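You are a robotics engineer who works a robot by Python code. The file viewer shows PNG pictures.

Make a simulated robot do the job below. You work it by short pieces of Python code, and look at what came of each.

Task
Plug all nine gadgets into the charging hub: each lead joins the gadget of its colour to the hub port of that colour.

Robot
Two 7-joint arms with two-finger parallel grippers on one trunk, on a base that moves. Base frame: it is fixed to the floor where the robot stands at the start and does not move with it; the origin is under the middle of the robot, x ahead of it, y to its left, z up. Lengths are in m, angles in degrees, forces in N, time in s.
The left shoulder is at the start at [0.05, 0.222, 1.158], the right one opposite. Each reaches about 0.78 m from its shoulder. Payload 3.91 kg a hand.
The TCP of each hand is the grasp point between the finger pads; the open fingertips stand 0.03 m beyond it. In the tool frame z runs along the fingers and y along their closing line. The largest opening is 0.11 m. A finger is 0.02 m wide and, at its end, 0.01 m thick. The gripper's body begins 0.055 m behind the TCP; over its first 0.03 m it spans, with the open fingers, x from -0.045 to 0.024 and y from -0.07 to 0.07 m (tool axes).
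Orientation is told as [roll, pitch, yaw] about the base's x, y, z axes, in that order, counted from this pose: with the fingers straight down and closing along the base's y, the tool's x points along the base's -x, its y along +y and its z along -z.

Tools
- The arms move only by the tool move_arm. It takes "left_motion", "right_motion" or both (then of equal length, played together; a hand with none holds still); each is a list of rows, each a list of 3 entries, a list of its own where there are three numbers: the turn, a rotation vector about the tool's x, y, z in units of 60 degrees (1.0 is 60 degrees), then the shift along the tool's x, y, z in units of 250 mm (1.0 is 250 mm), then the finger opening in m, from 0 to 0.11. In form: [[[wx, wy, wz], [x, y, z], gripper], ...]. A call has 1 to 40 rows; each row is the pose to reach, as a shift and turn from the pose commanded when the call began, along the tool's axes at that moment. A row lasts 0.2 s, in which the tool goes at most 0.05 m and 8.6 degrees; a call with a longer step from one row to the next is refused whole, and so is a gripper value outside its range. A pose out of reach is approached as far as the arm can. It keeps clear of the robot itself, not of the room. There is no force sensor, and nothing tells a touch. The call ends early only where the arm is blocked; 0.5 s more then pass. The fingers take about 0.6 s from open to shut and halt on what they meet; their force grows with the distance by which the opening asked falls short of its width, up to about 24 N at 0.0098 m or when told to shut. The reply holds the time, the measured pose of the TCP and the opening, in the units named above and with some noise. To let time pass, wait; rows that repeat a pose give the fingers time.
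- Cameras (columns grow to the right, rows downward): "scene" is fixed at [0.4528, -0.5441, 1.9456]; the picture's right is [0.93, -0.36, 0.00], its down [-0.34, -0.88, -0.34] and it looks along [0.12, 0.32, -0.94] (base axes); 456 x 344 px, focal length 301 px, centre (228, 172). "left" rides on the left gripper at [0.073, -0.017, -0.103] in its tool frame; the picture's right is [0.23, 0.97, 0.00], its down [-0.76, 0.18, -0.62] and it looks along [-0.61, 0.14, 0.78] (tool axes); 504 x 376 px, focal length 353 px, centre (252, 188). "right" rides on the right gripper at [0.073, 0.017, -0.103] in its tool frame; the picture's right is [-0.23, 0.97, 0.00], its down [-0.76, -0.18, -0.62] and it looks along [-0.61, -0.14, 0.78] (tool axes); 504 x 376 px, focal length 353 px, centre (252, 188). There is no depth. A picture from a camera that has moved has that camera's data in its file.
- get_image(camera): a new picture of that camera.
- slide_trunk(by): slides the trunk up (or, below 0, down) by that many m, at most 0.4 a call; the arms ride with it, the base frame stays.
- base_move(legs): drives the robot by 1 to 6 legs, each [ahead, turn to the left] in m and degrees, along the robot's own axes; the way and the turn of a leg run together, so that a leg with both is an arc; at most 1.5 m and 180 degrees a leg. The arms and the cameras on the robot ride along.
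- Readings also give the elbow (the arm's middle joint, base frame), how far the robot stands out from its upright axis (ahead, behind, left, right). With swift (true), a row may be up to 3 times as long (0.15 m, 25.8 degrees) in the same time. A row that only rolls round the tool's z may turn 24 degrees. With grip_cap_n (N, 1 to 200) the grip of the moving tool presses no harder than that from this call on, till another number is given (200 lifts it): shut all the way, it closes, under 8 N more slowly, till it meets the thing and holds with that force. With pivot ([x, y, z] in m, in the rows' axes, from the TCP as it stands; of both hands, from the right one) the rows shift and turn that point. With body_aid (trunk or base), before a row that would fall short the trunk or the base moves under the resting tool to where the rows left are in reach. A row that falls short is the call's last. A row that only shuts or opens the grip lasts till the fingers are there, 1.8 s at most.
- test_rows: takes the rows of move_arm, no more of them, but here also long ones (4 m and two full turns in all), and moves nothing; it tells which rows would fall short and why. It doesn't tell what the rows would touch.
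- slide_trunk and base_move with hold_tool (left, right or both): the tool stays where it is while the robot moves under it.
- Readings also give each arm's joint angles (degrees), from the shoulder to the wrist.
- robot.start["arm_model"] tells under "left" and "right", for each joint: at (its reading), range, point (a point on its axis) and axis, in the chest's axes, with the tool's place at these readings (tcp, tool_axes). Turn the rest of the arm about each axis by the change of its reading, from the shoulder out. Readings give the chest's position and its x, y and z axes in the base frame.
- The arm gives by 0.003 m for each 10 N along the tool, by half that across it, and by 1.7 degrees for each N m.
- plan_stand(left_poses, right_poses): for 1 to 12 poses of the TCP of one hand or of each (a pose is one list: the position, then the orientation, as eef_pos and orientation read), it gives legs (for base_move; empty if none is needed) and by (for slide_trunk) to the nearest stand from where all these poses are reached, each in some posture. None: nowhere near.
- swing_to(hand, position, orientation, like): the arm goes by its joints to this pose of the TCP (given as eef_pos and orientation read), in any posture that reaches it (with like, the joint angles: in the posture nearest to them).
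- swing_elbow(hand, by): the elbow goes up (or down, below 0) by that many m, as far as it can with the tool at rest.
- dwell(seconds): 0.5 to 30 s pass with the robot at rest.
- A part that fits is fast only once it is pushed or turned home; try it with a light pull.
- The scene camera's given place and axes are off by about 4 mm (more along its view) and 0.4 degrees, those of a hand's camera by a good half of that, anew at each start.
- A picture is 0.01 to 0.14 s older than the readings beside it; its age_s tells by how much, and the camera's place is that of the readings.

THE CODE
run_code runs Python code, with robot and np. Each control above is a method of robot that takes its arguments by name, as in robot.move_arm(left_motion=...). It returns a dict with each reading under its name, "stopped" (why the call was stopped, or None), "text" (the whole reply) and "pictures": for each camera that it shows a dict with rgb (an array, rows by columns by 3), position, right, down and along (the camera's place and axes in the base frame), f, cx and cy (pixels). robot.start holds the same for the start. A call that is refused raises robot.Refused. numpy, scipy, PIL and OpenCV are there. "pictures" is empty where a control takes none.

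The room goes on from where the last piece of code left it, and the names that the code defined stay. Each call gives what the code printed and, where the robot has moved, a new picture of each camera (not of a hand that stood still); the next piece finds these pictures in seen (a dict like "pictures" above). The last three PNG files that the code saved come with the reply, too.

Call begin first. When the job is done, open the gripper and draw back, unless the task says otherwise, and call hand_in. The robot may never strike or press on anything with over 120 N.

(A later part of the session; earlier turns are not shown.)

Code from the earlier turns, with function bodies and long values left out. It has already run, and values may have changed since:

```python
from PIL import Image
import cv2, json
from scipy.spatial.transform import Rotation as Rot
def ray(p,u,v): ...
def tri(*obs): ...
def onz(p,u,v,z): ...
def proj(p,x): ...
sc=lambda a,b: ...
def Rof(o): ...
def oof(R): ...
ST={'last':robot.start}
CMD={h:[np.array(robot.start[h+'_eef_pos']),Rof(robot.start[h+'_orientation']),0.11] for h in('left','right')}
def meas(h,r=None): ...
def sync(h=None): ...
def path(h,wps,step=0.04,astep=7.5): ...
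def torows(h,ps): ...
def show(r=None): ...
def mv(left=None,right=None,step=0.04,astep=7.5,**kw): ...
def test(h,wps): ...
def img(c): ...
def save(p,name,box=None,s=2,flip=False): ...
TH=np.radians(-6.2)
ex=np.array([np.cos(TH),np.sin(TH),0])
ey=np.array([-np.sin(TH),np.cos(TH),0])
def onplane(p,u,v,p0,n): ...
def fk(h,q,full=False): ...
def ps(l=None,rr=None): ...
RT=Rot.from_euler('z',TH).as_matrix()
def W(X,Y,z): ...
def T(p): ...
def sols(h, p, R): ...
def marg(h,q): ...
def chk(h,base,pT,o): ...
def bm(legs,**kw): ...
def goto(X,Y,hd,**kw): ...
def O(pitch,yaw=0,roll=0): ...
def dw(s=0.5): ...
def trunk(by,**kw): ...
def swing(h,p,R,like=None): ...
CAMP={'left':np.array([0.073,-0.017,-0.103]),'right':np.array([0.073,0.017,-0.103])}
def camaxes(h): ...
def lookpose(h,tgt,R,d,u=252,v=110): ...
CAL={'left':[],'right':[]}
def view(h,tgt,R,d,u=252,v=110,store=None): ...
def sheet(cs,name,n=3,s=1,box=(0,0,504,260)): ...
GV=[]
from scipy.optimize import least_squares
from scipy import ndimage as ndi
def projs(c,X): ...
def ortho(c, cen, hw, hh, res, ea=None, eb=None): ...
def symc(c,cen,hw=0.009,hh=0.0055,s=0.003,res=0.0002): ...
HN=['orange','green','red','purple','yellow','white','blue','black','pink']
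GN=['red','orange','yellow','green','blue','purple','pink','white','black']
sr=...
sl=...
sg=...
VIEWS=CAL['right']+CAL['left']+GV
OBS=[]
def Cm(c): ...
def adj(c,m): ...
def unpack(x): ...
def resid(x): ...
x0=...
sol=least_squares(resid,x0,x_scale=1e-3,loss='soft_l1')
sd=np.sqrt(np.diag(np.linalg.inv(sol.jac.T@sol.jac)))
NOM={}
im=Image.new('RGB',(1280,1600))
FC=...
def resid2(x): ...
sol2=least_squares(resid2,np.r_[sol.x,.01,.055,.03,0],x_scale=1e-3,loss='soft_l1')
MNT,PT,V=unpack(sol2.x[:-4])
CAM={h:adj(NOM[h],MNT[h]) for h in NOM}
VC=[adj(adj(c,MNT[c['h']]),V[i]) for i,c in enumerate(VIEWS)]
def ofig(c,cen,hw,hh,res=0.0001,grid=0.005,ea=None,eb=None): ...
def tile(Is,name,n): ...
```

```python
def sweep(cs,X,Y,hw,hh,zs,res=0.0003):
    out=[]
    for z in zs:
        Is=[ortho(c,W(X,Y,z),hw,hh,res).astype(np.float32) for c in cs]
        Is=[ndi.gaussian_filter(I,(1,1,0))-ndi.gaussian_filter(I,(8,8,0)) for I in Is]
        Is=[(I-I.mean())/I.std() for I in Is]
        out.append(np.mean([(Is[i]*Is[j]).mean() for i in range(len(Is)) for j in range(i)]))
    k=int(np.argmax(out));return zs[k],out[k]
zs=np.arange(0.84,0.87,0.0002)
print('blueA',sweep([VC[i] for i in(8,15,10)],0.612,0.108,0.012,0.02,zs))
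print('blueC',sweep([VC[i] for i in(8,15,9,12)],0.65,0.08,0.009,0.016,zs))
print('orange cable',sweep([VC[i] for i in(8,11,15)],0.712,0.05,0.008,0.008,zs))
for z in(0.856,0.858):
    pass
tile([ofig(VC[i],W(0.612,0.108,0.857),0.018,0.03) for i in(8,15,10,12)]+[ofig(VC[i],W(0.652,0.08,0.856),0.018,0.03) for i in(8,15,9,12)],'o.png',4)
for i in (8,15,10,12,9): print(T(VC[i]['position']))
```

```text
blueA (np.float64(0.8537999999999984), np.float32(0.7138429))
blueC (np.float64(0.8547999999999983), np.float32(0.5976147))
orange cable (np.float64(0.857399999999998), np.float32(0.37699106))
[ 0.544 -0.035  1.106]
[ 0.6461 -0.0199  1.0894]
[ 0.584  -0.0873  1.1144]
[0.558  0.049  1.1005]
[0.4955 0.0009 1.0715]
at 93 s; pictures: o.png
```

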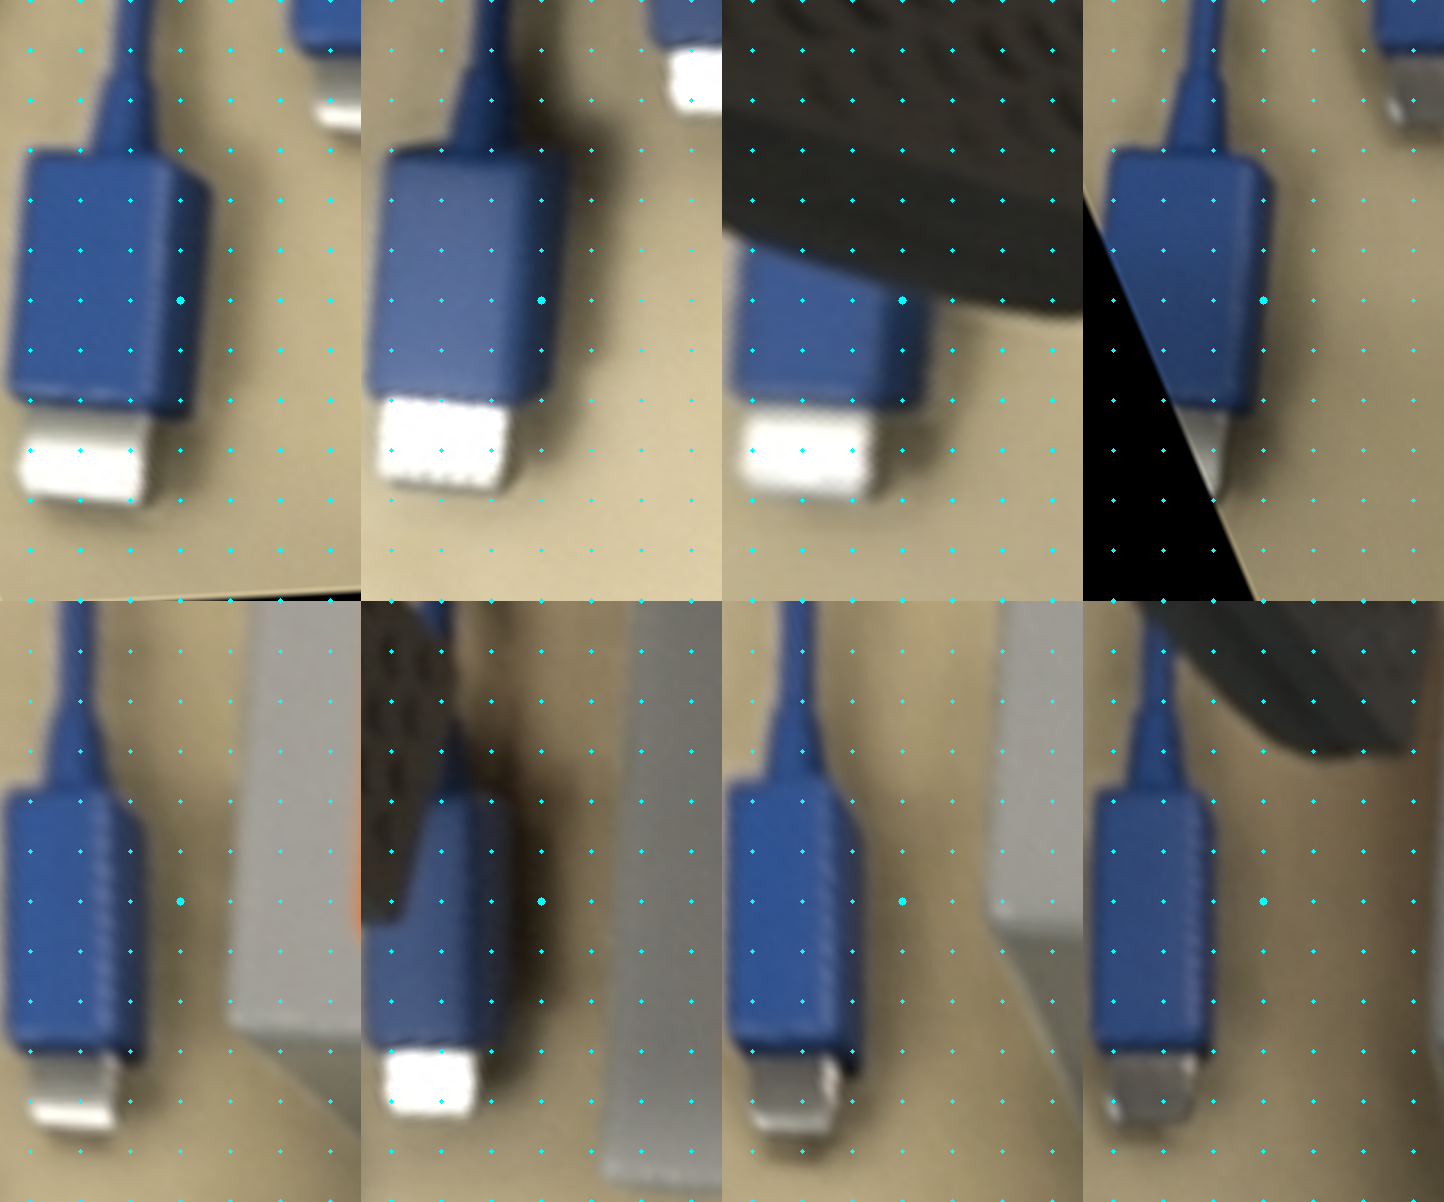

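```python
def guard():
    e=T(ST['last']['right_elbow'])
    if e[0]>0.36 and e[1]<-0.565: print('ELBOW near wall',e);raise RuntimeError('elbow')
def go(h,wps,step=0.035,astep=7.5,chunk=6,check=True,g=True):
    if check:
        t=test(h,wps)
        if 'every row' not in t: print(t);raise RuntimeError('reach')
    ps_=path(h,wps,step,astep)
    for i in range(0,len(ps_),chunk):
        r=mv(**{h:ps_[i:i+chunk]},step=0.05,astep=8.6)
        if g and h=='right':guard()
    return r
def BT():
    x,y,hd=ST['last']['robot x, y, heading'];return np.r_[T([x,y,0])[:2],hd-np.degrees(TH)]
def B(x,y,z):
    bx,by,hd=ST['last']['robot x, y, heading'];return Rot.from_euler('z',hd,degrees=True).apply([x,y,z])+[bx,by,0]
def OB(p,y=0,r=0): return O(p,y+BT()[2],r)
def st():
    r=ST['last']
    for h in('left','right'):
        p,R=meas(h);print(h,T(p),np.round(oof(R)-[0,0,np.degrees(TH)],1),r[h+'_finger_gap'],r[h+'_joint angles'],'elb',T(r[h+'_elbow']))
    print('base',BT(),'chest z',r['chest position'][2],'t',r['time_s'])
go('left',[(B(0.36,0.22,1.17),OB(0))])
go('right',[(B(0.42,-0.12,1.17),OB(10))])
st()
bm([[0,25],[-0.16,0],[0,-50],[0.21,0],[0,25]]);st()
```

```text
left [0.6032 0.237  1.1714] [-0.1  0.1  0.4] 0.11 [118.2, 57.3, -97.1, 118.2, -68.5, 97.5, -118.5] elb [0.4497 0.479  1.3138]
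right [ 0.6671 -0.1021  1.1694] [-0.1 10.4  0.3] 0.1101 [114.5, 30.5, -101.1, 91.7, -60.1, 96.4, -120.3] elb [ 0.541  -0.3384  1.3411]
base [0.2469 0.0153 0.3   ] chest z 1.234 t 99.2
STOPPED stopped in leg 4: the robot was blocked (the scanner: something stands in the base's way); the commanded pose is now the measured one
left [ 0.6904 -0.0795  1.1712] [ -0.1   0.3 -24.4] 0.11 [118.0, 57.2, -97.1, 118.1, -68.7, 97.5, -118.5] elb [0.6508 0.2029 1.3185]
right [ 0.6079 -0.4148  1.1675] [  0.1  10.1 -24.3] 0.1101 [115.2, 30.4, -102.3, 91.9, -59.8, 95.5, -120.6] elb [ 0.3898 -0.5757  1.3433]
base [  0.2703  -0.1325 -24.4   ] chest z 1.2352 t 109.9
at 110 s; pictures: scene, right, left
```

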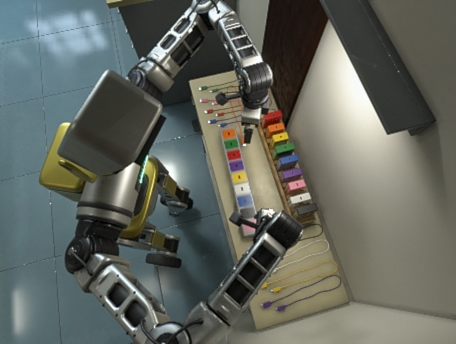

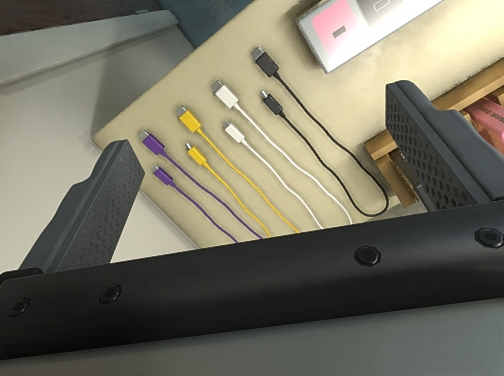

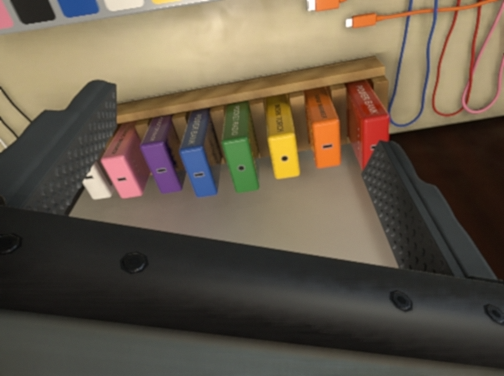

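```python
def cam(h):
    c=img(h);c=adj(c,MNT[h]);c['h']=h;return c
c=cam('left')
for k in ['gred','gorange','gyellow','ggreen','gblue','gpurple']:
    x,q=symc(c,PT[k],0.006,0.0045,0.004);print(k,np.round(T(x-PT[k])*1e3,1),q)
bm([[0,24.4]]);st()
c=cam('left')
for k in ['gred','gorange']:
    x,q=symc(c,PT[k],0.006,0.0045,0.004);print(k,proj(c,PT[k]),np.round(T(x-PT[k])*1e3,1),q)
c=cam('right')
for k in ['gblack','gwhite','gpink','gpurple']:
    x,q=symc(c,PT[k],0.006,0.0045,0.004);print(k,proj(c,PT[k]),np.round(T(x-PT[k])*1e3,1),q)
```

```text
gred [-0.2 -3.9  0. ] 0.54710174
gorange [-0.7 -1.5  0. ] 0.97684604
gyellow [-0.7 -1.4  0. ] 0.992831
ggreen [-0.8 -1.2  0. ] 0.97744167
gblue [-0.8 -1.1  0. ] 0.9183846
gpurple [-0.8 -0.9  0. ] 0.98581487
left [0.6337 0.0862 1.1718] [-0.1  0.2 -0.5] 0.11 [117.9, 57.2, -97.0, 118.1, -68.7, 97.6, -118.5] elb [0.4845 0.3288 1.3173]
right [ 0.6929 -0.2538  1.167 ] [ 0.  10.  -0.4] 0.1101 [115.2, 30.4, -102.3, 91.8, -59.8, 95.5, -120.7] elb [ 0.56   -0.4892  1.3446]
base [ 0.2713 -0.1301 -0.7   ] chest z 1.2352 t 111.8
gred [156.6039 193.8614] [-0.7  0.5  0. ] 0.9666817
gorange [117.8214 178.1999] [-0.7  0.8  0. ] 0.9854732
gblack [201.7153 214.1806] [-0.3  1.8  0. ] 0.8798086
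gwhite [245.3538 192.6136] [-0.3  1.8  0. ] 0.9952296
gpink [286.7321 191.9401] [-0.4  1.9  0. ] 0.9719556
gpurple [329.6284 181.9016] [-0.4  2.   0. ] 0.83212787
at 112 s; pictures: scene, right, left
```

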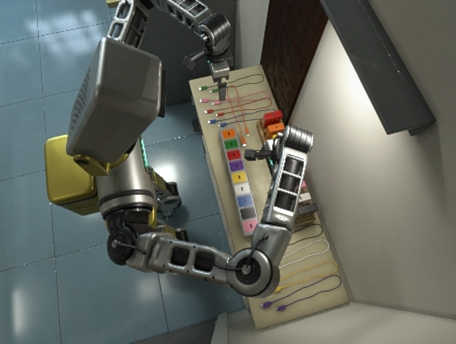

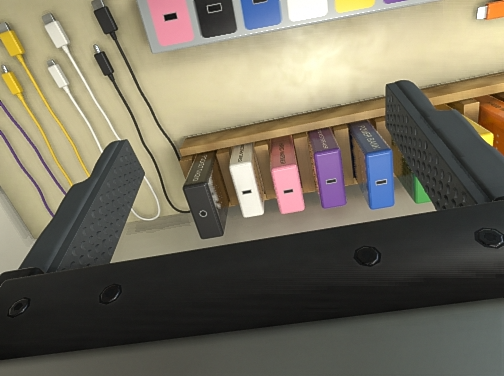

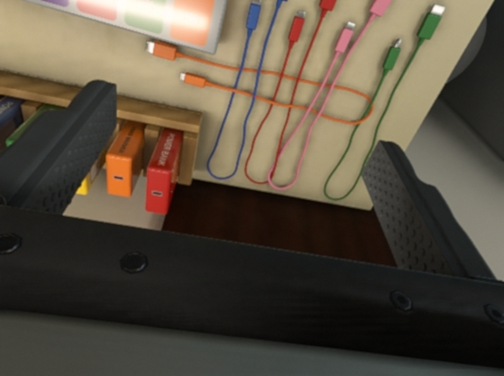

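```python
ZT=0.850;LC=np.array([-0.0096,0,0.0295])
def pickpose(X,Y,yaw,a=42,dL=0.0165,dz=0.0):
    R=O(a,yaw);u=np.array([np.cos(np.radians(yaw)),np.sin(np.radians(yaw))])
    L=W(X+dL*u[0],Y+dL*u[1],ZT+dz);return L-R@LC,R
c=cam('right')
Image.fromarray(ofig(c,W(0.63,-0.46,0.857),0.09,0.06,0.0002,0.01)).save('o.png')
p,R=pickpose(0.608,-0.418,5,dz=0.04)
print(test('right',[(p+[0,0,0.08],R),(p,R),(p-[0,0,.04],R)]))
```

```text
every row is in reach
at 112 s; pictures: scene, o.png
```

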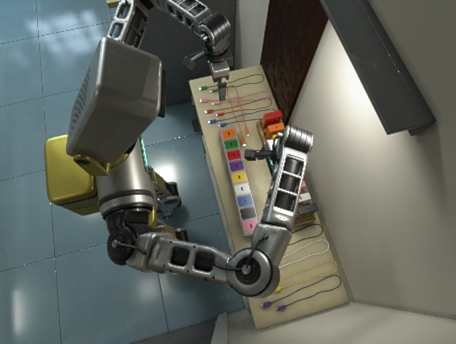

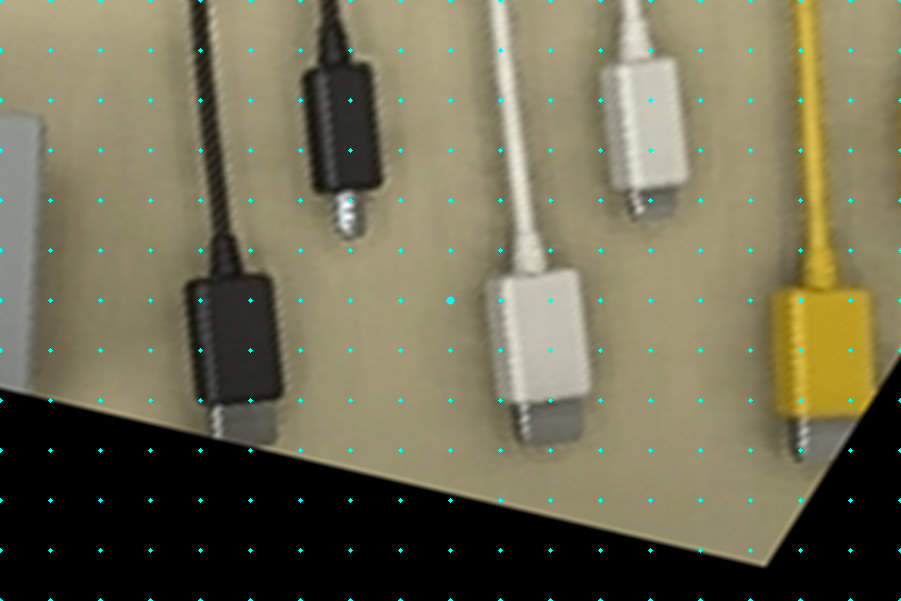

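```python
p,R=pickpose(0.6098,-0.419,5.4)
go('right',[(p+[0,0,0.12],R,0.05),(p+[0,0,0.03],R,0.05)]);dw();st()
c=cam('right');H1=c
Image.fromarray(ofig(c,W(0.6098,-0.419,0.857),0.04,0.04)).save('o.png')
save(img('scene'),'s.png',(200,150,360,300),6)
```

```text
left [0.6337 0.0859 1.1719] [-0.1  0.2 -0.5] 0.11 [118.1, 57.2, -96.9, 117.9, -68.5, 97.7, -118.5] elb [0.4829 0.3286 1.3137]
right [ 0.6359 -0.4166  0.9096] [ 0.  42.1  5.5] 0.05 [84.3, 39.8, -118.1, 76.4, -66.5, 95.6, -154.2] elb [ 0.5545 -0.5332  1.201 ]
base [ 0.2713 -0.1301 -0.6   ] chest z 1.234 t 115.3
at 115 s; pictures: scene, right, o.png, s.png
```

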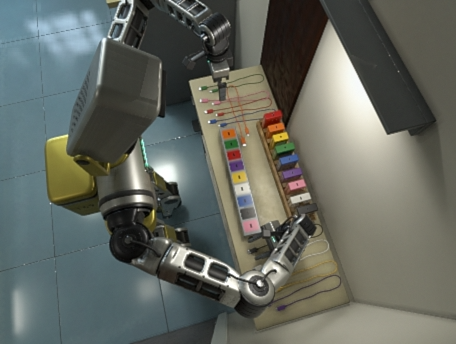

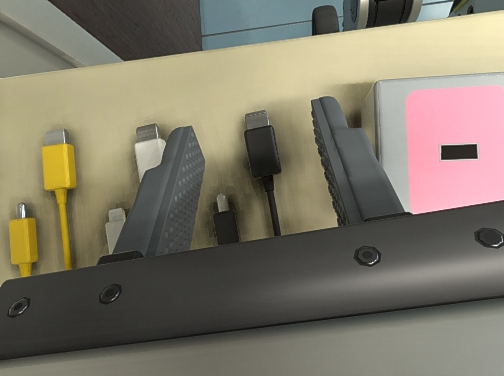

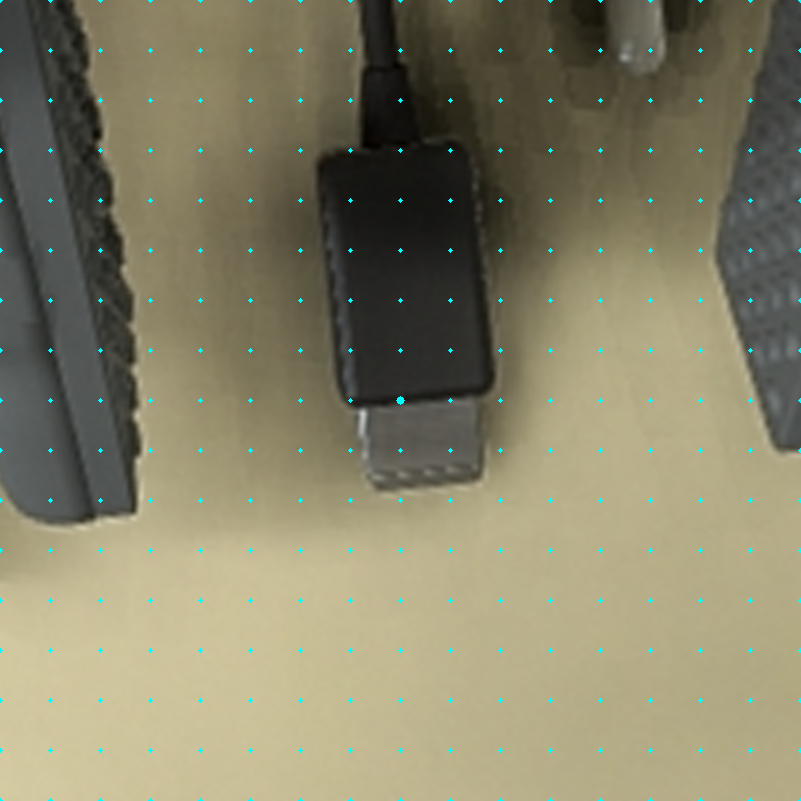

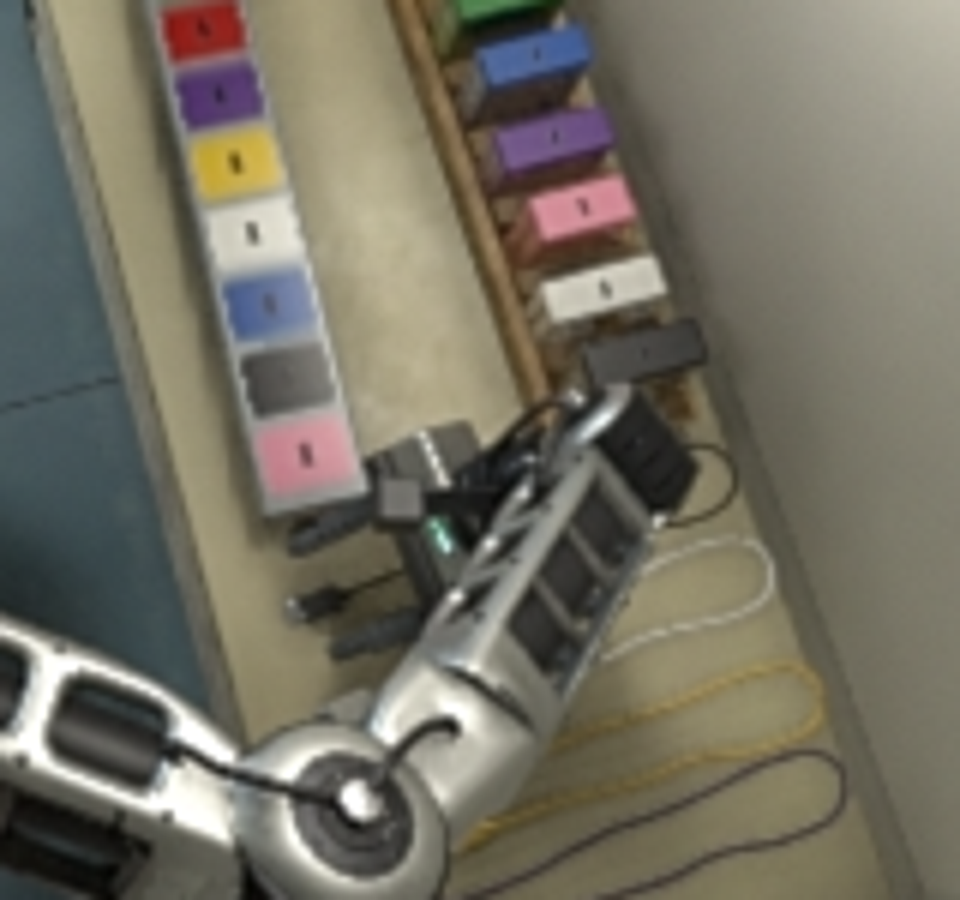

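```python
def tcp_from(c):
    h=c['h'];R=Cm(c)@Cm(CAM[h]).T;return c['position']-R@CAM[h]['position'],R
def rel(h,c,p,R=None):
    # command that brings the tool from its pose in picture c to p,R
    p0,R0_=tcp_from(c);return CMD[h][0]+p-p0,(CMD[h][1] if R is None else R@R0_.T@CMD[h][1])
def selfmask(h,gap):
    m=np.full((376,504),255,np.uint8)
    for s in(-1,1):
        X=np.array([[x,s*(gap/2+y),z] for x in(-.012,.012) for y,z in((-.001,.032),(.012,.032),(.02,0),(.022,-.055),(-.001,-.055))])
        cv2.fillConvexPoly(m,cv2.convexHull(projs(CAM[h],X).astype(np.int32)),0)
    poly=np.array([[0,268],[504,194],[504,376],[0,376]]) if h=='right' else np.array([[0,194],[504,270],[504,376],[0,376]])
    cv2.fillConvexPoly(m,poly,0);return cv2.erode(m,np.ones((13,13),np.uint8))
gray=lambda c:cv2.cvtColor(c['rgb'],cv2.COLOR_RGB2GRAY)
def ego(c0,c1,gap,z=0.855,mask=None,rot=True):
    m=selfmask(c0['h'],gap)
    if mask is not None:m=m&mask
    f=cv2.goodFeaturesToTrack(gray(c0),150,0.02,5,mask=m)[:,0]
    X=np.array([onz(c0,u+.5,v+.5,z) for u,v in f]);XT=X@RT
    ok=(XT[:,0]>0.56)&~((XT[:,0]>0.59)&(XT[:,0]<0.70)&(XT[:,1]>-0.385)&(XT[:,1]<0.08))
    f=f[ok];X=X[ok]
    g=(projs(c1,X)-.5).astype(np.float32)
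    g,s,e=cv2.calcOpticalFlowPyrLK(gray(c0),gray(c1),f,g,winSize=(13,13),maxLevel=1,flags=cv2.OPTFLOW_USE_INITIAL_FLOW)
    s=s[:,0]>0
    fn=lambda m:np.r_[(projs(adj(c1,m),X[s])-g[s]-.5).ravel()/.2,m[3:]/0.002]
    so=least_squares(fn,np.zeros(6),x_scale=1e-3,loss='cauchy');return adj(c1,so.x),s.sum()
p,R=pickpose(0.6098,-0.421,5.4)
pc,Rc=rel('right',H1,p,R);print(T(pc-p))
go('right',[(pc+[0,0,0.02],Rc,0.026),(pc+[0,0,0.02],Rc,0.026),(pc+[0,0,0.005],Rc)],step=0.01)
dw();c0=cam('right');Lz=lambda c:T(tcp_from(c)[0]+tcp_from(c)[1]@LC)
print(Lz(c0))
for dz in(.004,.003,.002,.001,0,-.001):
    mv(right=[(pc+[0,0,dz],)]);c=cam('right');e,n=ego(c0,c,0.026);pm,Rm=meas('right')
    print(dz,Lz(c),Lz(e),n,T(pm+Rm@LC),np.round(oof(Rm),1))
```

```text
[0.0009 0.001  0.0002]
[ 0.627  -0.4192  0.8544]
0.004 [ 0.6267 -0.4184  0.8543] [ 0.627  -0.4193  0.8535] 33 [ 0.6274 -0.4187  0.8539] [ 0.1 42.2 -0.6]
0.003 [ 0.6262 -0.4187  0.8525] [ 0.627  -0.4194  0.8529] 33 [ 0.6272 -0.4182  0.8537] [ 0.2 42.2 -0.6]
0.002 [ 0.6282 -0.4189  0.8519] [ 0.6274 -0.4195  0.8518] 32 [ 0.6279 -0.4183  0.8519] [ 0.2 42.2 -0.6]
0.001 [ 0.6281 -0.4188  0.8519] [ 0.6278 -0.4196  0.8508] 31 [ 0.6279 -0.4182  0.8519] [ 0.2 42.2 -0.6]
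0 [ 0.628  -0.4184  0.8505] [ 0.628  -0.4195  0.8499] 31 [ 0.6274 -0.4185  0.851 ] [ 0.1 42.2 -0.6]
-0.001 [ 0.628  -0.4185  0.8501] [ 0.6279 -0.4197  0.8493] 31 [ 0.6274 -0.4185  0.8506] [ 0.1 42.1 -0.6]
at 120 s; pictures: scene, right
```

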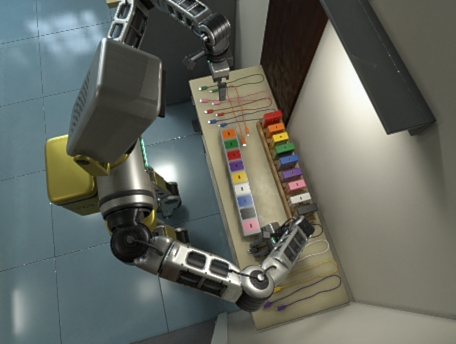

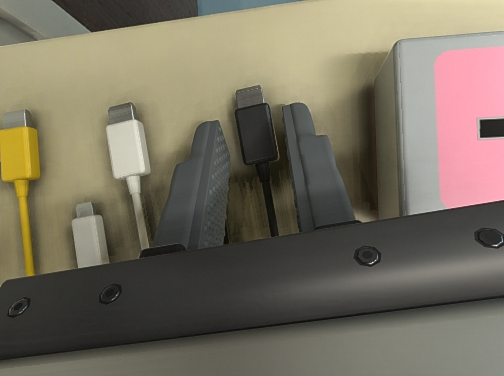

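```python
for dz in(-.002,-.003,-.001,0.0):
    mv(right=[(pc+[0,0,dz],)]);c=cam('right');e,n=ego(c0,c,0.026);pm,Rm=meas('right')
    print(dz,Lz(c),Lz(e),n,T(pm+Rm@LC),np.round(oof(Rm),1))
```

```text
-0.002 [ 0.6279 -0.4184  0.8501] [ 0.628  -0.4196  0.8492] 31 [ 0.6275 -0.4184  0.8505] [ 0.  42.1 -0.7]
-0.003 [ 0.6283 -0.4179  0.8496] [ 0.6279 -0.4196  0.849 ] 31 [ 0.6275 -0.4184  0.8505] [ 0.  42.2 -0.7]
-0.001 [ 0.628  -0.4182  0.8489] [ 0.6276 -0.4198  0.8486] 31 [ 0.6274 -0.4183  0.8506] [-0.2 42.  -0.8]
0.0 [ 0.628  -0.4182  0.849 ] [ 0.628  -0.4196  0.849 ] 31 [ 0.6273 -0.4183  0.8507] [-0.2 42.  -0.8]
at 121 s; pictures: scene
```

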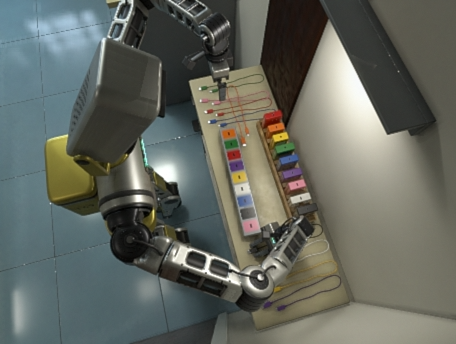

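```python
for dz in(0.001,):
    mv(right=[(pc+[0,0,dz],)]);dw();c=cam('right');e,n=ego(c0,c,0.026);pm,Rm=meas('right')
    print(dz,Lz(c),Lz(e),n,T(pm+Rm@LC),np.round(oof(Rm),1))
G0=cam('right')
r=mv(right=[(None,None,0.0)]);dw();print(ST['last']['right_finger_gap'])
G1=cam('right');e,n=ego(c0,G1,0.026);print(Lz(e))
go('right',[(pc+[0,0,0.03],)],step=0.01);dw();G2=cam('right');print(ST['last']['right_finger_gap'])
sheet([G0,G1,G2],'g.png',3,4,(190,60,320,220))
```

```text
0.001 [ 0.6286 -0.4182  0.8509] [ 0.6278 -0.4195  0.8506] 31 [ 0.6278 -0.4181  0.8518] [-0.2 41.8 -0.9]
0.0149
[ 0.6279 -0.4193  0.8508]
0.0149
at 125 s; pictures: scene, right, g.png
```

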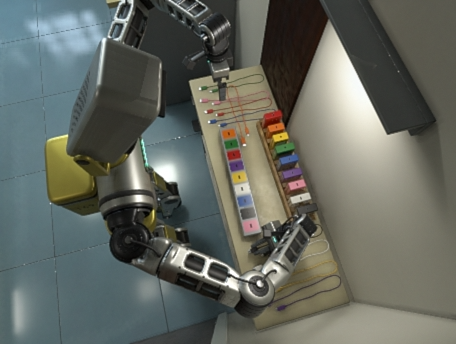

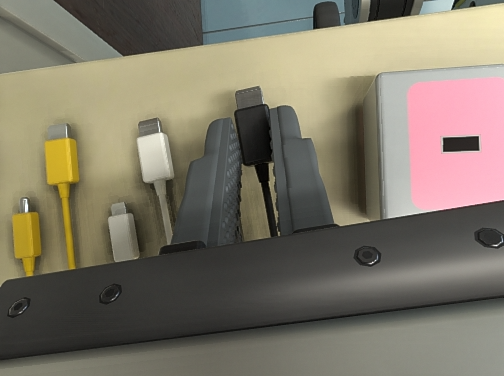

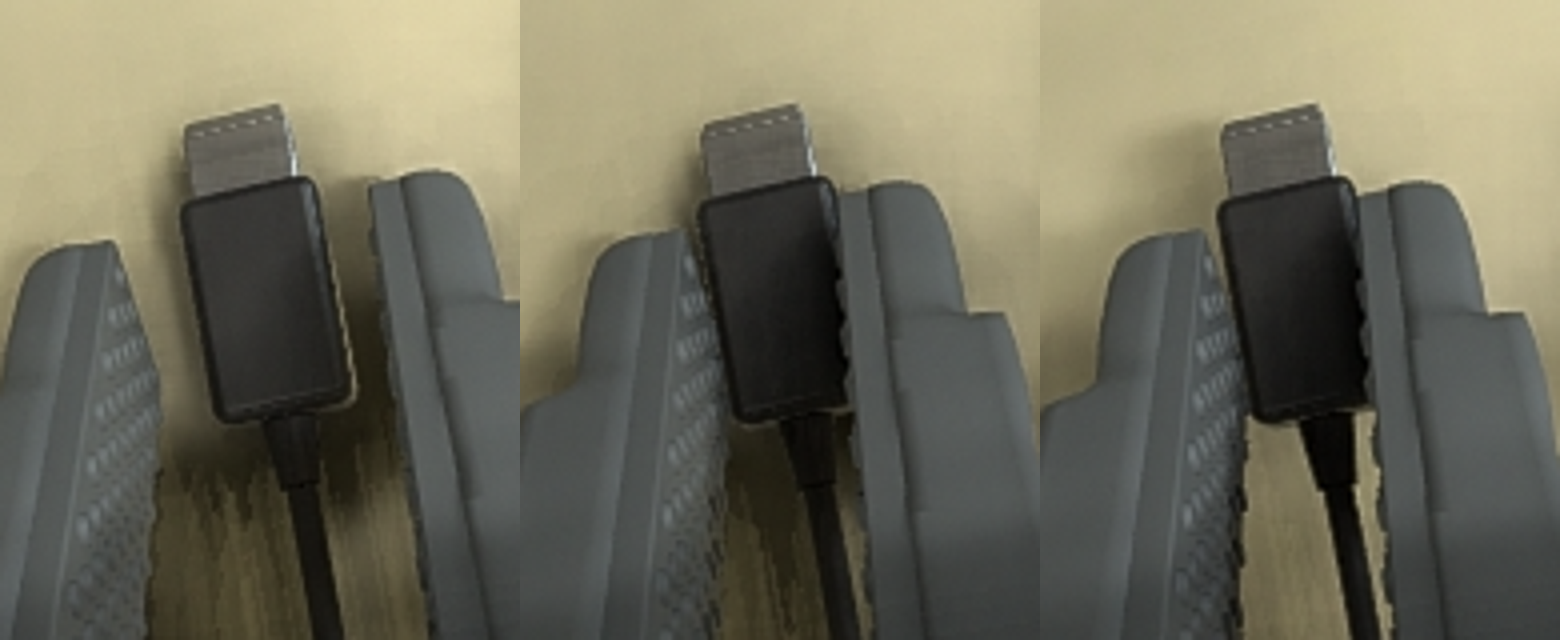

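```python
HOLD={}
def handcam(c): 
    o=dict(CAM[c['h']]);o['rgb']=c['rgb'];return o
def sethold(h,a,lift,thick):
    a_=np.radians(a);u=np.array([np.cos(a_),0,np.sin(a_)]);n=np.array([np.sin(a_),0,-np.cos(a_)])
    HOLD[h]=dict(a=a,u=u,n=n,o=LC+n*(thick/2-lift),thick=thick)
def handfig(c,dn=0):
    H=HOLD[c['h']];return ofig(handcam(c),H['o']+H['u']*0.015+H['n']*dn,0.015,0.03,0.0001,0.005,np.array([0,-1.,0]),H['u'])
sethold('right',41.8,0.0009,0.008)
tile([handfig(G2,0.004),handfig(G2,0)],'o.png',2)
go('right',[(pc+[0,0,0.10],),(W(0.62,-0.34,1.0),O(0,-3))]);st()
bm([[-0.12,0]],hold_tool='right');st()
go('right',[(W(0.615,-0.292,0.97),O(-48.2,-3.26))]);dw();st()
```

```text
ELBOW near wall [ 0.5072 -0.5847  1.262 ]
Traceback (most recent call last):
  File "code27", line 12, in <module>
    go('right',[(pc+[0,0,0.10],),(W(0.62,-0.34,1.0),O(0,-3))]);st()
    ~~^^^^^^^^^^^^^^^^^^^^^^^^^^^^^^^^^^^^^^^^^^^^^^^^^^^^^^^^
  File "code20", line 12, in go
    if g and h=='right':guard()
                        ~~~~~^^
  File "code20", line 4, in guard
    if e[0]>0.36 and e[1]<-0.565: print('ELBOW near wall',e);raise RuntimeError('elbow')
                                                             ^^^^^^^^^^^^^^^^^^^^^^^^^^^
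RuntimeError: elbow
at 126 s; pictures: scene, right, o.png
```

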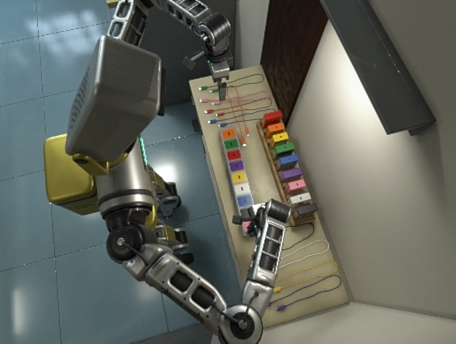

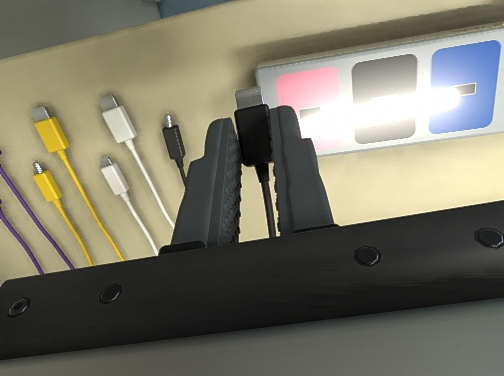

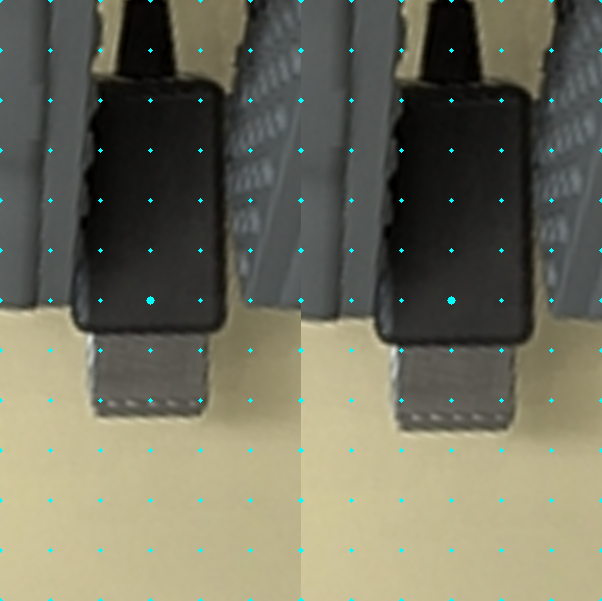

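```python
r=robot.swing_elbow(hand='right',by=0.09);ST['last']=r;st()
bm([[-0.08,0]],hold_tool='right');st()
```

```text
left [0.6337 0.0857 1.1719] [-0.   0.2 -0.5] 0.11 [117.4, 57.4, -97.3, 118.5, -69.3, 96.9, -118.4] elb [0.4841 0.3301 1.3195]
right [ 0.6268 -0.3659  0.9941] [-0.6 13.9 -0.2] 0.0149 [122.5, 39.9, -145.7, 112.2, -63.2, 60.8, -132.4] elb [ 0.5236 -0.5388  1.3525]
base [ 0.2713 -0.1301 -0.6   ] chest z 1.2415 t 128.3
left [0.5512 0.0879 1.1715] [-0.2  0.2 -0.2] 0.11 [117.5, 57.4, -97.3, 118.4, -69.2, 97.0, -118.4] elb [0.3999 0.3281 1.3221]
right [ 0.6277 -0.3651  0.9949] [-0.7 14.1  0. ] 0.0149 [114.7, 33.3, -140.2, 91.1, -56.6, 67.4, -143.8] elb [ 0.4763 -0.5101  1.3336]
base [ 0.1874 -0.1293 -0.4   ] chest z 1.239 t 130.6
at 131 s; pictures: scene, left
```

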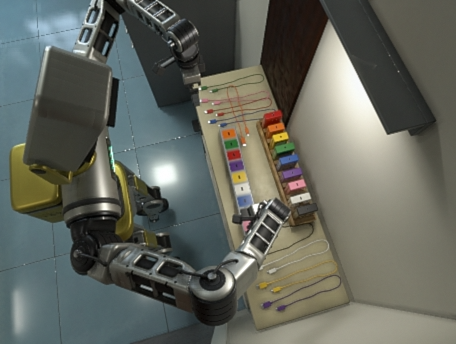

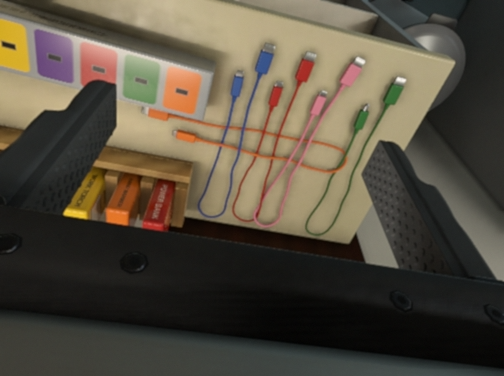

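```python
sync('right')
go('right',[(W(0.62,-0.30,1.0),O(-10,-3))],chunk=2);st()
bm([[0,-30],[-0.13,0],[0,30],[0.06,0]],hold_tool='right');st()
go('right',[(W(0.615,-0.292,0.97),O(-48.2,-3.26))],chunk=3);dw();st()
```

```text
left [0.5512 0.0878 1.1716] [-0.2  0.2 -0.2] 0.11 [117.5, 57.4, -97.3, 118.4, -69.1, 97.1, -118.4] elb [0.3999 0.3281 1.3221]
right [ 0.6193 -0.3002  1.0001] [  0.  -10.3  -3.2] 0.0149 [114.5, 36.6, -131.0, 113.3, -92.0, 56.3, -104.0] elb [ 0.4683 -0.5205  1.3297]
base [ 0.1874 -0.1293 -0.5   ] chest z 1.2386 t 132.5
left [0.4943 0.1613 1.1718] [-0.1  0.2  1.3] 0.11 [117.7, 57.3, -97.4, 118.3, -69.1, 97.0, -118.3] elb [0.3355 0.4007 1.3209]
right [ 0.6194 -0.2998  0.999 ] [  0.2 -10.2  -3. ] 0.0149 [110.3, 46.2, -127.7, 101.9, -89.3, 59.3, -123.1] elb [ 0.4009 -0.4853  1.3015]
base [ 0.1323 -0.0635  1.    ] chest z 1.2396 t 146.2
left [0.4948 0.1615 1.1717] [-0.1  0.2  1.3] 0.11 [117.3, 57.5, -97.6, 118.6, -69.5, 96.6, -118.2] elb [0.3388 0.4018 1.3209]
right [ 0.6157 -0.2928  0.9708] [ -0.2 -48.3  -3. ] 0.0149 [91.3, 55.3, -123.4, 122.0, -162.9, 61.4, -77.6] elb [ 0.3775 -0.5183  1.2339]
base [ 0.1325 -0.0635  1.    ] chest z 1.2437 t 148.9
at 149 s; pictures: scene, right, left
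```

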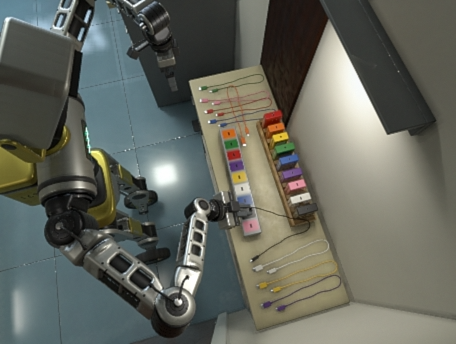

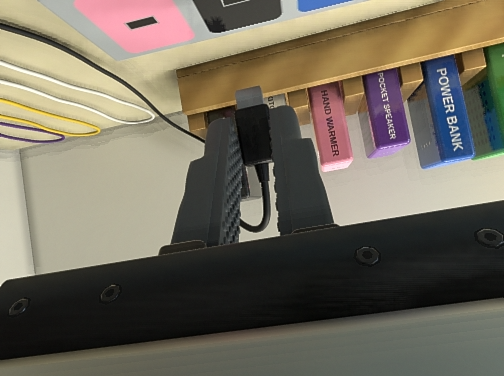

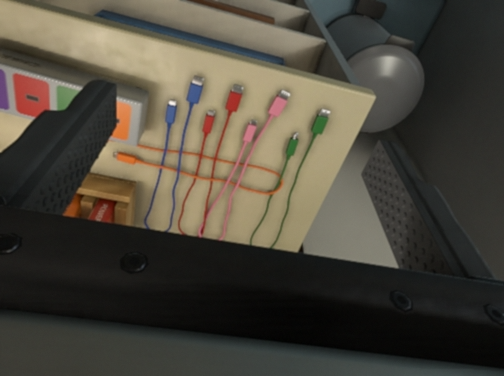

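```python
def elbow(h,by):
    r=robot.swing_elbow(hand=h,by=by);ST['last']=r
    if r['stopped']:print('STOPPED',r['stopped'])
    return r
elbow('right',-0.1);st()
def settip(h,ut,y=0,ub=None): H=HOLD[h];H['tip']=H['o']+H['u']*ut+np.array([0,y,0]);H['ut']=ut;H['ub']=ub
settip('right',0.0275,-0.0004,0.0183)
def tipw(c):
    p,R=tcp_from(c);return p+R@HOLD[c['h']]['tip']
def pnp(c,keys,verbose=False,s=0.003):
    obs=[];m=selfmask(c['h'],0.016)
    for k in keys:
        uv=proj(c,PT[k])
        if not(15<uv[0]<489 and 8<uv[1]<250) or m[int(uv[1]),int(uv[0])]==0: continue
        x,q=symc(c,PT[k],*((0.006,0.0045) if k[0]=='g' else (0.009,0.0055)),s)
        if verbose:print(k,np.round(T(x-PT[k])*1e3,1),round(float(q),2))
        if q>0.7: obs.append((k,proj(c,x)))
    if not obs: return c,[]
    fn=lambda m:np.r_[np.ravel([(proj(adj(c,m),PT[k])-uv)/.12 for k,uv in obs]),m/np.array([.001]*3+[.002]*3)]
    so=least_squares(fn,np.zeros(6),x_scale=1e-3,loss='soft_l1');return adj(c,so.x),[(k,round(float(np.hypot(*so.fun[2*i:2*i+2]))*.12,2)) for i,(k,uv) in enumerate(obs)]
def movetip(h,c,tgt,R=None,step=0.01,**kw):
    p0,R0_=tcp_from(c);R=R0_ if R is None else R
    pc,Rc=rel(h,c,tgt-R@HOLD[h]['tip'],R);return mv(**{h:[(pc,Rc)]},step=step,**kw)
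c=cam('right');print(T(tipw(c)))
RI=O(41.8-90,-3.26)
movetip('right',c,PT['hblack']+[0,0,0.008],RI);dw()
c=cam('right');e,o=pnp(c,['h'+k for k in HN],True);print(o,T(tipw(c)-PT['hblack']),T(tipw(e)-PT['hblack']));st()
save(c,'r.png',(100,0,420,200),4,True)
```

```text
left [0.4948 0.1614 1.1717] [-0.1  0.2  1.3] 0.11 [117.9, 57.3, -97.5, 118.2, -68.9, 97.1, -118.3] elb [0.3378 0.4011 1.3221]
right [ 0.6159 -0.293   0.9709] [ -0.2 -48.3  -3. ] 0.0149 [52.8, 59.5, -77.3, 122.4, -163.6, 68.0, -101.2] elb [ 0.3285 -0.5295  1.1377]
base [ 0.1325 -0.0635  1.    ] chest z 1.2384 t 150.6
[ 0.6403 -0.2963  0.931 ]
hpink [ 1.2 -1.6  0. ] 0.97
[('hpink', 0.01)] [ 0.0032 -0.004   0.0368] [ 0.0032 -0.0029  0.036 ]
left [0.4947 0.1615 1.1716] [-0.1  0.2  1.3] 0.11 [117.7, 57.4, -97.6, 118.4, -69.2, 96.8, -118.3] elb [0.338  0.3989 1.3187]
right [ 0.6158 -0.2941  0.9666] [ -0.1 -48.2  -3. ] 0.0149 [61.6, 59.8, -88.9, 121.7, -164.2, 66.1, -95.3] elb [ 0.339  -0.533   1.1623]
base [ 0.1325 -0.0635  1.    ] chest z 1.2412 t 151.7
at 152 s; pictures: scene, right, r.png
```

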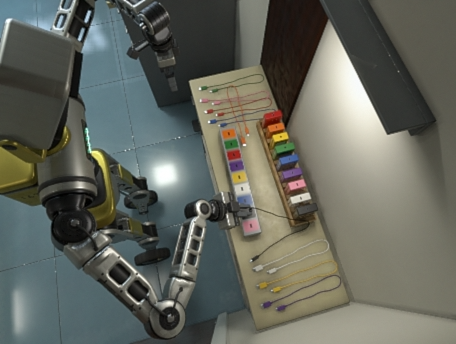

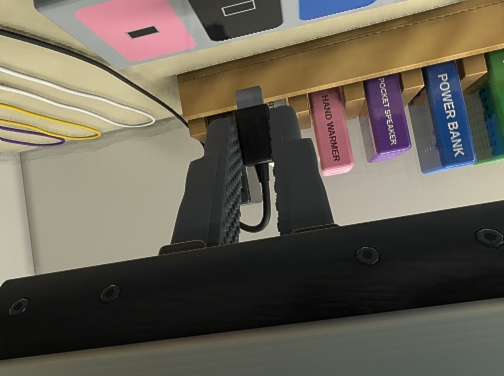

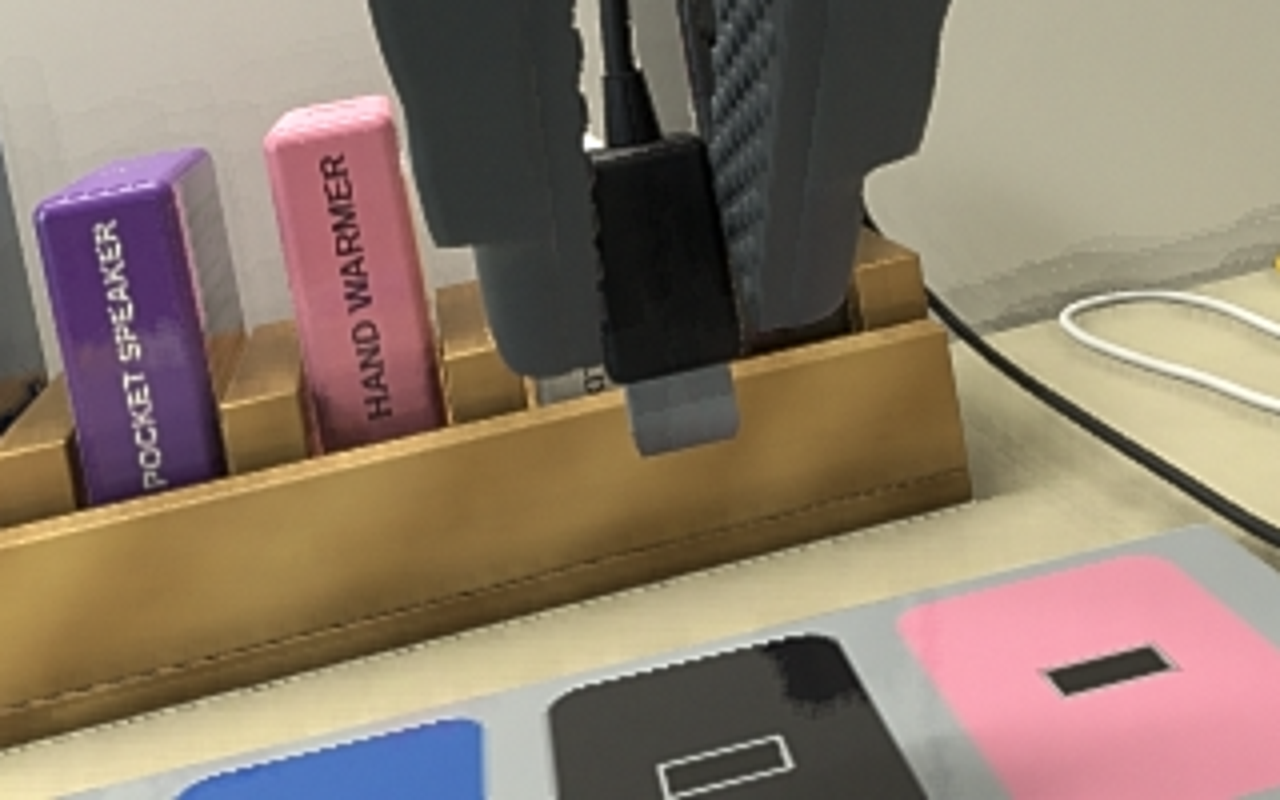

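```python
r=mv(right=[(None,)]) if False else None
sync('right')
r=trunk(-0.14,hold_tool='right');print(r['text']);st()
```

```text
time_s: 154.4
left_eef_pos: [0.5094, 0.1068, 1.0333]
left_orientation: [-0.1, 0.2, -4.9]
left_finger_gap: 0.11
left_joint angles: [117.8, 57.3, -97.3, 118.2, -68.9, 97.1, -118.3]
left_elbow: [0.3801, 0.359, 1.1808]
right_eef_pos: [0.5805, -0.3586, 0.9681]
right_orientation: [-0.1, -48.2, -9.2]
right_finger_gap: 0.0149
right_joint angles: [80.9, 63.4, -81.0, 130.0, -138.5, 77.7, -106.0]
right_elbow: [0.2827, -0.5771, 1.0804]
trunk travel left (down, up): [-0.342, 0.141]
robot x, y, heading: [0.1249, -0.0774, -5.2]
stands out: [0.505, 0.293, 0.525, 0.541]
chest position: [0.1287, -0.0804, 1.0988]
chest axes: [[0.9956, -0.0934, 0.0001], [0.0934, 0.9956, 0.0], [-0.0001, 0.0, 1.0]]
left [0.4949 0.1612 1.0333] [-0.1  0.2  1.3] 0.11 [117.8, 57.3, -97.3, 118.2, -68.9, 97.1, -118.3] elb [0.3391 0.398  1.1808]
right [ 0.6158 -0.2938  0.9681] [ -0.1 -48.2  -3. ] 0.0149 [80.9, 63.4, -81.0, 130.0, -138.5, 77.7, -106.0] elb [ 0.3434 -0.5432  1.0804]
base [ 0.1325 -0.0635  1.    ] chest z 1.0988 t 154.4
at 154 s; pictures: scene, left
```

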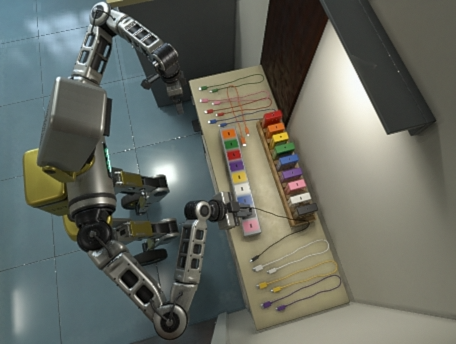

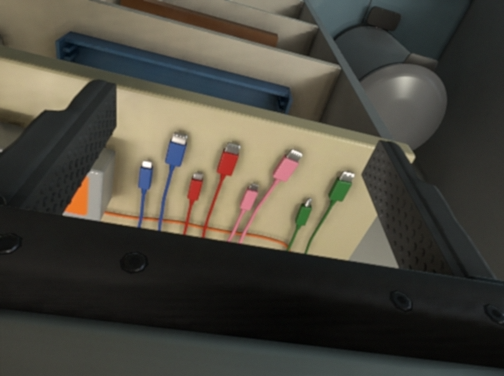

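```python
_mv=mv
def mv(**kw):
    r=_mv(**kw);ST['mv']=r
    first=r['text'].split('time_s')[0].strip()
    extra=[l for l in r['text'].split('\n') if 'short' in l]
    if first or extra:
        print('NOTE',first,extra)
        for h in('left','right'):
            if h in kw: sync(h)
        raise RuntimeError('short')
    return r
c=cam('right')
movetip('right',c,PT['hblack']+[0,0,0.008],RI);dw()
c=cam('right');e,o=pnp(c,['h'+k for k in HN],True);print(o,T(tipw(c)-PT['hblack']),T(tipw(e)-PT['hblack']));st()
save(c,'r.png',(100,0,420,200),4,True)
```

```text
hwhite [ 0.6 -1.5  0. ] 0.13
hblue [-0.3 -0.9  0. ] 0.26
hblack [-0.4 -1.1  0. ] 0.42
hpink [0.6 0.4 0. ] 0.18
[] [-0.0001  0.0004  0.0058] [-0.0001  0.0004  0.0058]
left [0.4945 0.1603 1.032 ] [-0.1  0.2  1.3] 0.11 [117.7, 57.3, -97.4, 118.3, -69.0, 97.1, -118.2] elb [0.3378 0.3986 1.181 ]
right [ 0.6126 -0.2896  0.9367] [  0.5 -48.2  -3.7] 0.0149 [76.8, 63.1, -83.1, 130.2, -144.2, 75.6, -102.9] elb [ 0.3415 -0.541   1.0657]
base [ 0.1325 -0.0635  1.    ] chest z 1.0988 t 155.9
at 156 s; pictures: scene, right, r.png
```

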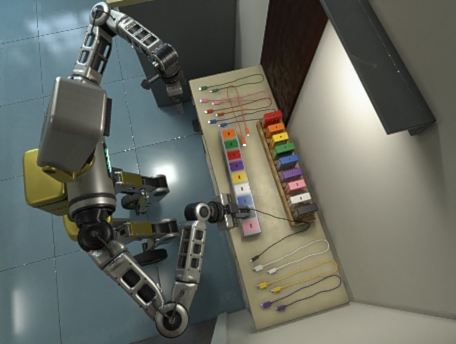

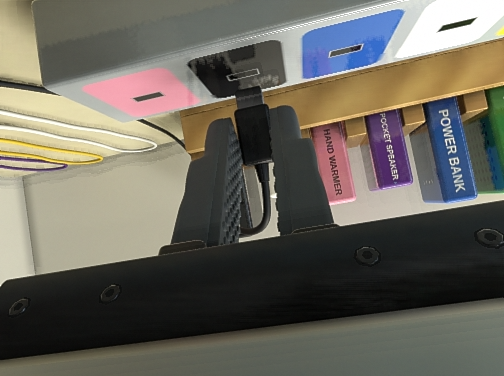

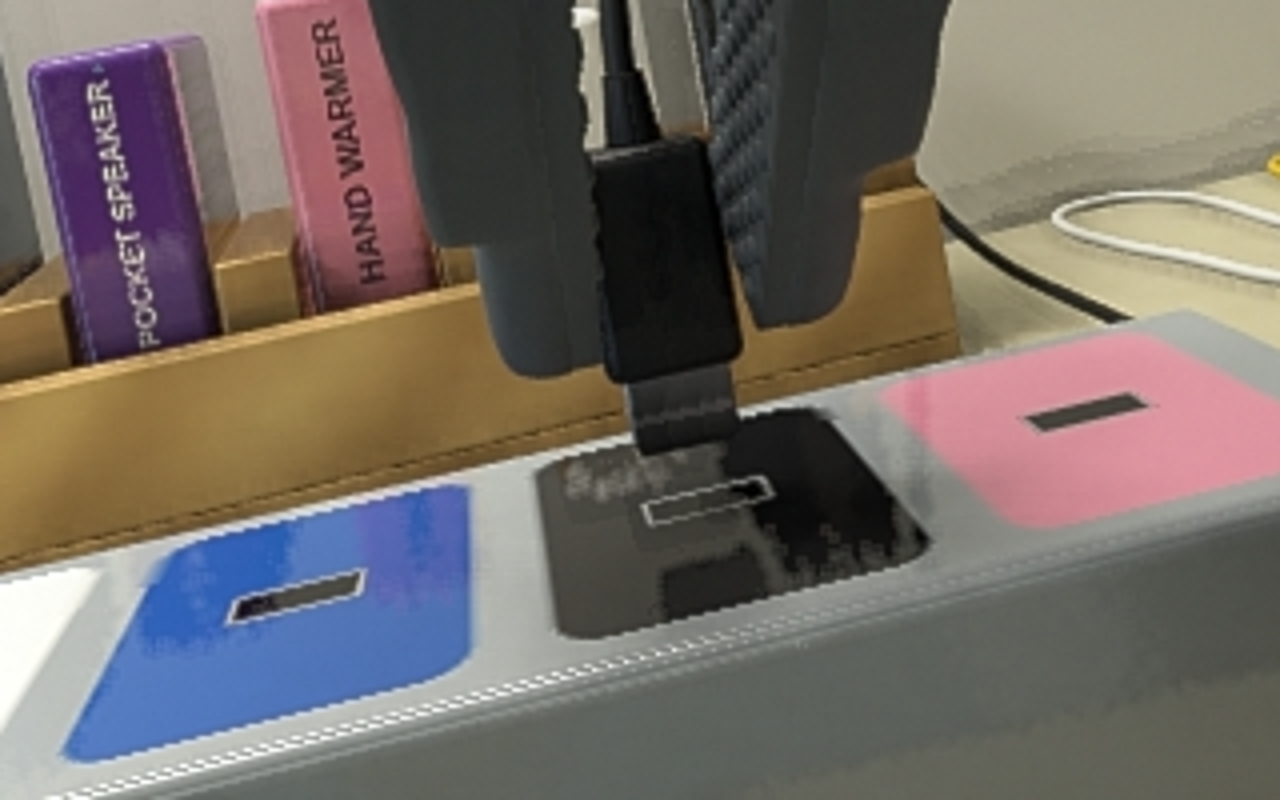

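```python
tile([ofig(H1,PT['hpink'],0.01,0.007,0.00004,0.002),ofig(VC[7],PT['hblack'],0.01,0.007,0.00004,0.002),ofig(VC[16],PT['gblue'],0.01,0.007,0.00004,0.002),
      ofig(VC[18],PT['gpurple'],0.01,0.007,0.00004,0.002),ofig(VC[18],PT['ggreen'],0.01,0.007,0.00004,0.002),ofig(VC[16],PT['gblack'],0.01,0.007,0.00004,0.002)],'o.png',3)
```

```text
at 156 s; pictures: o.png
```

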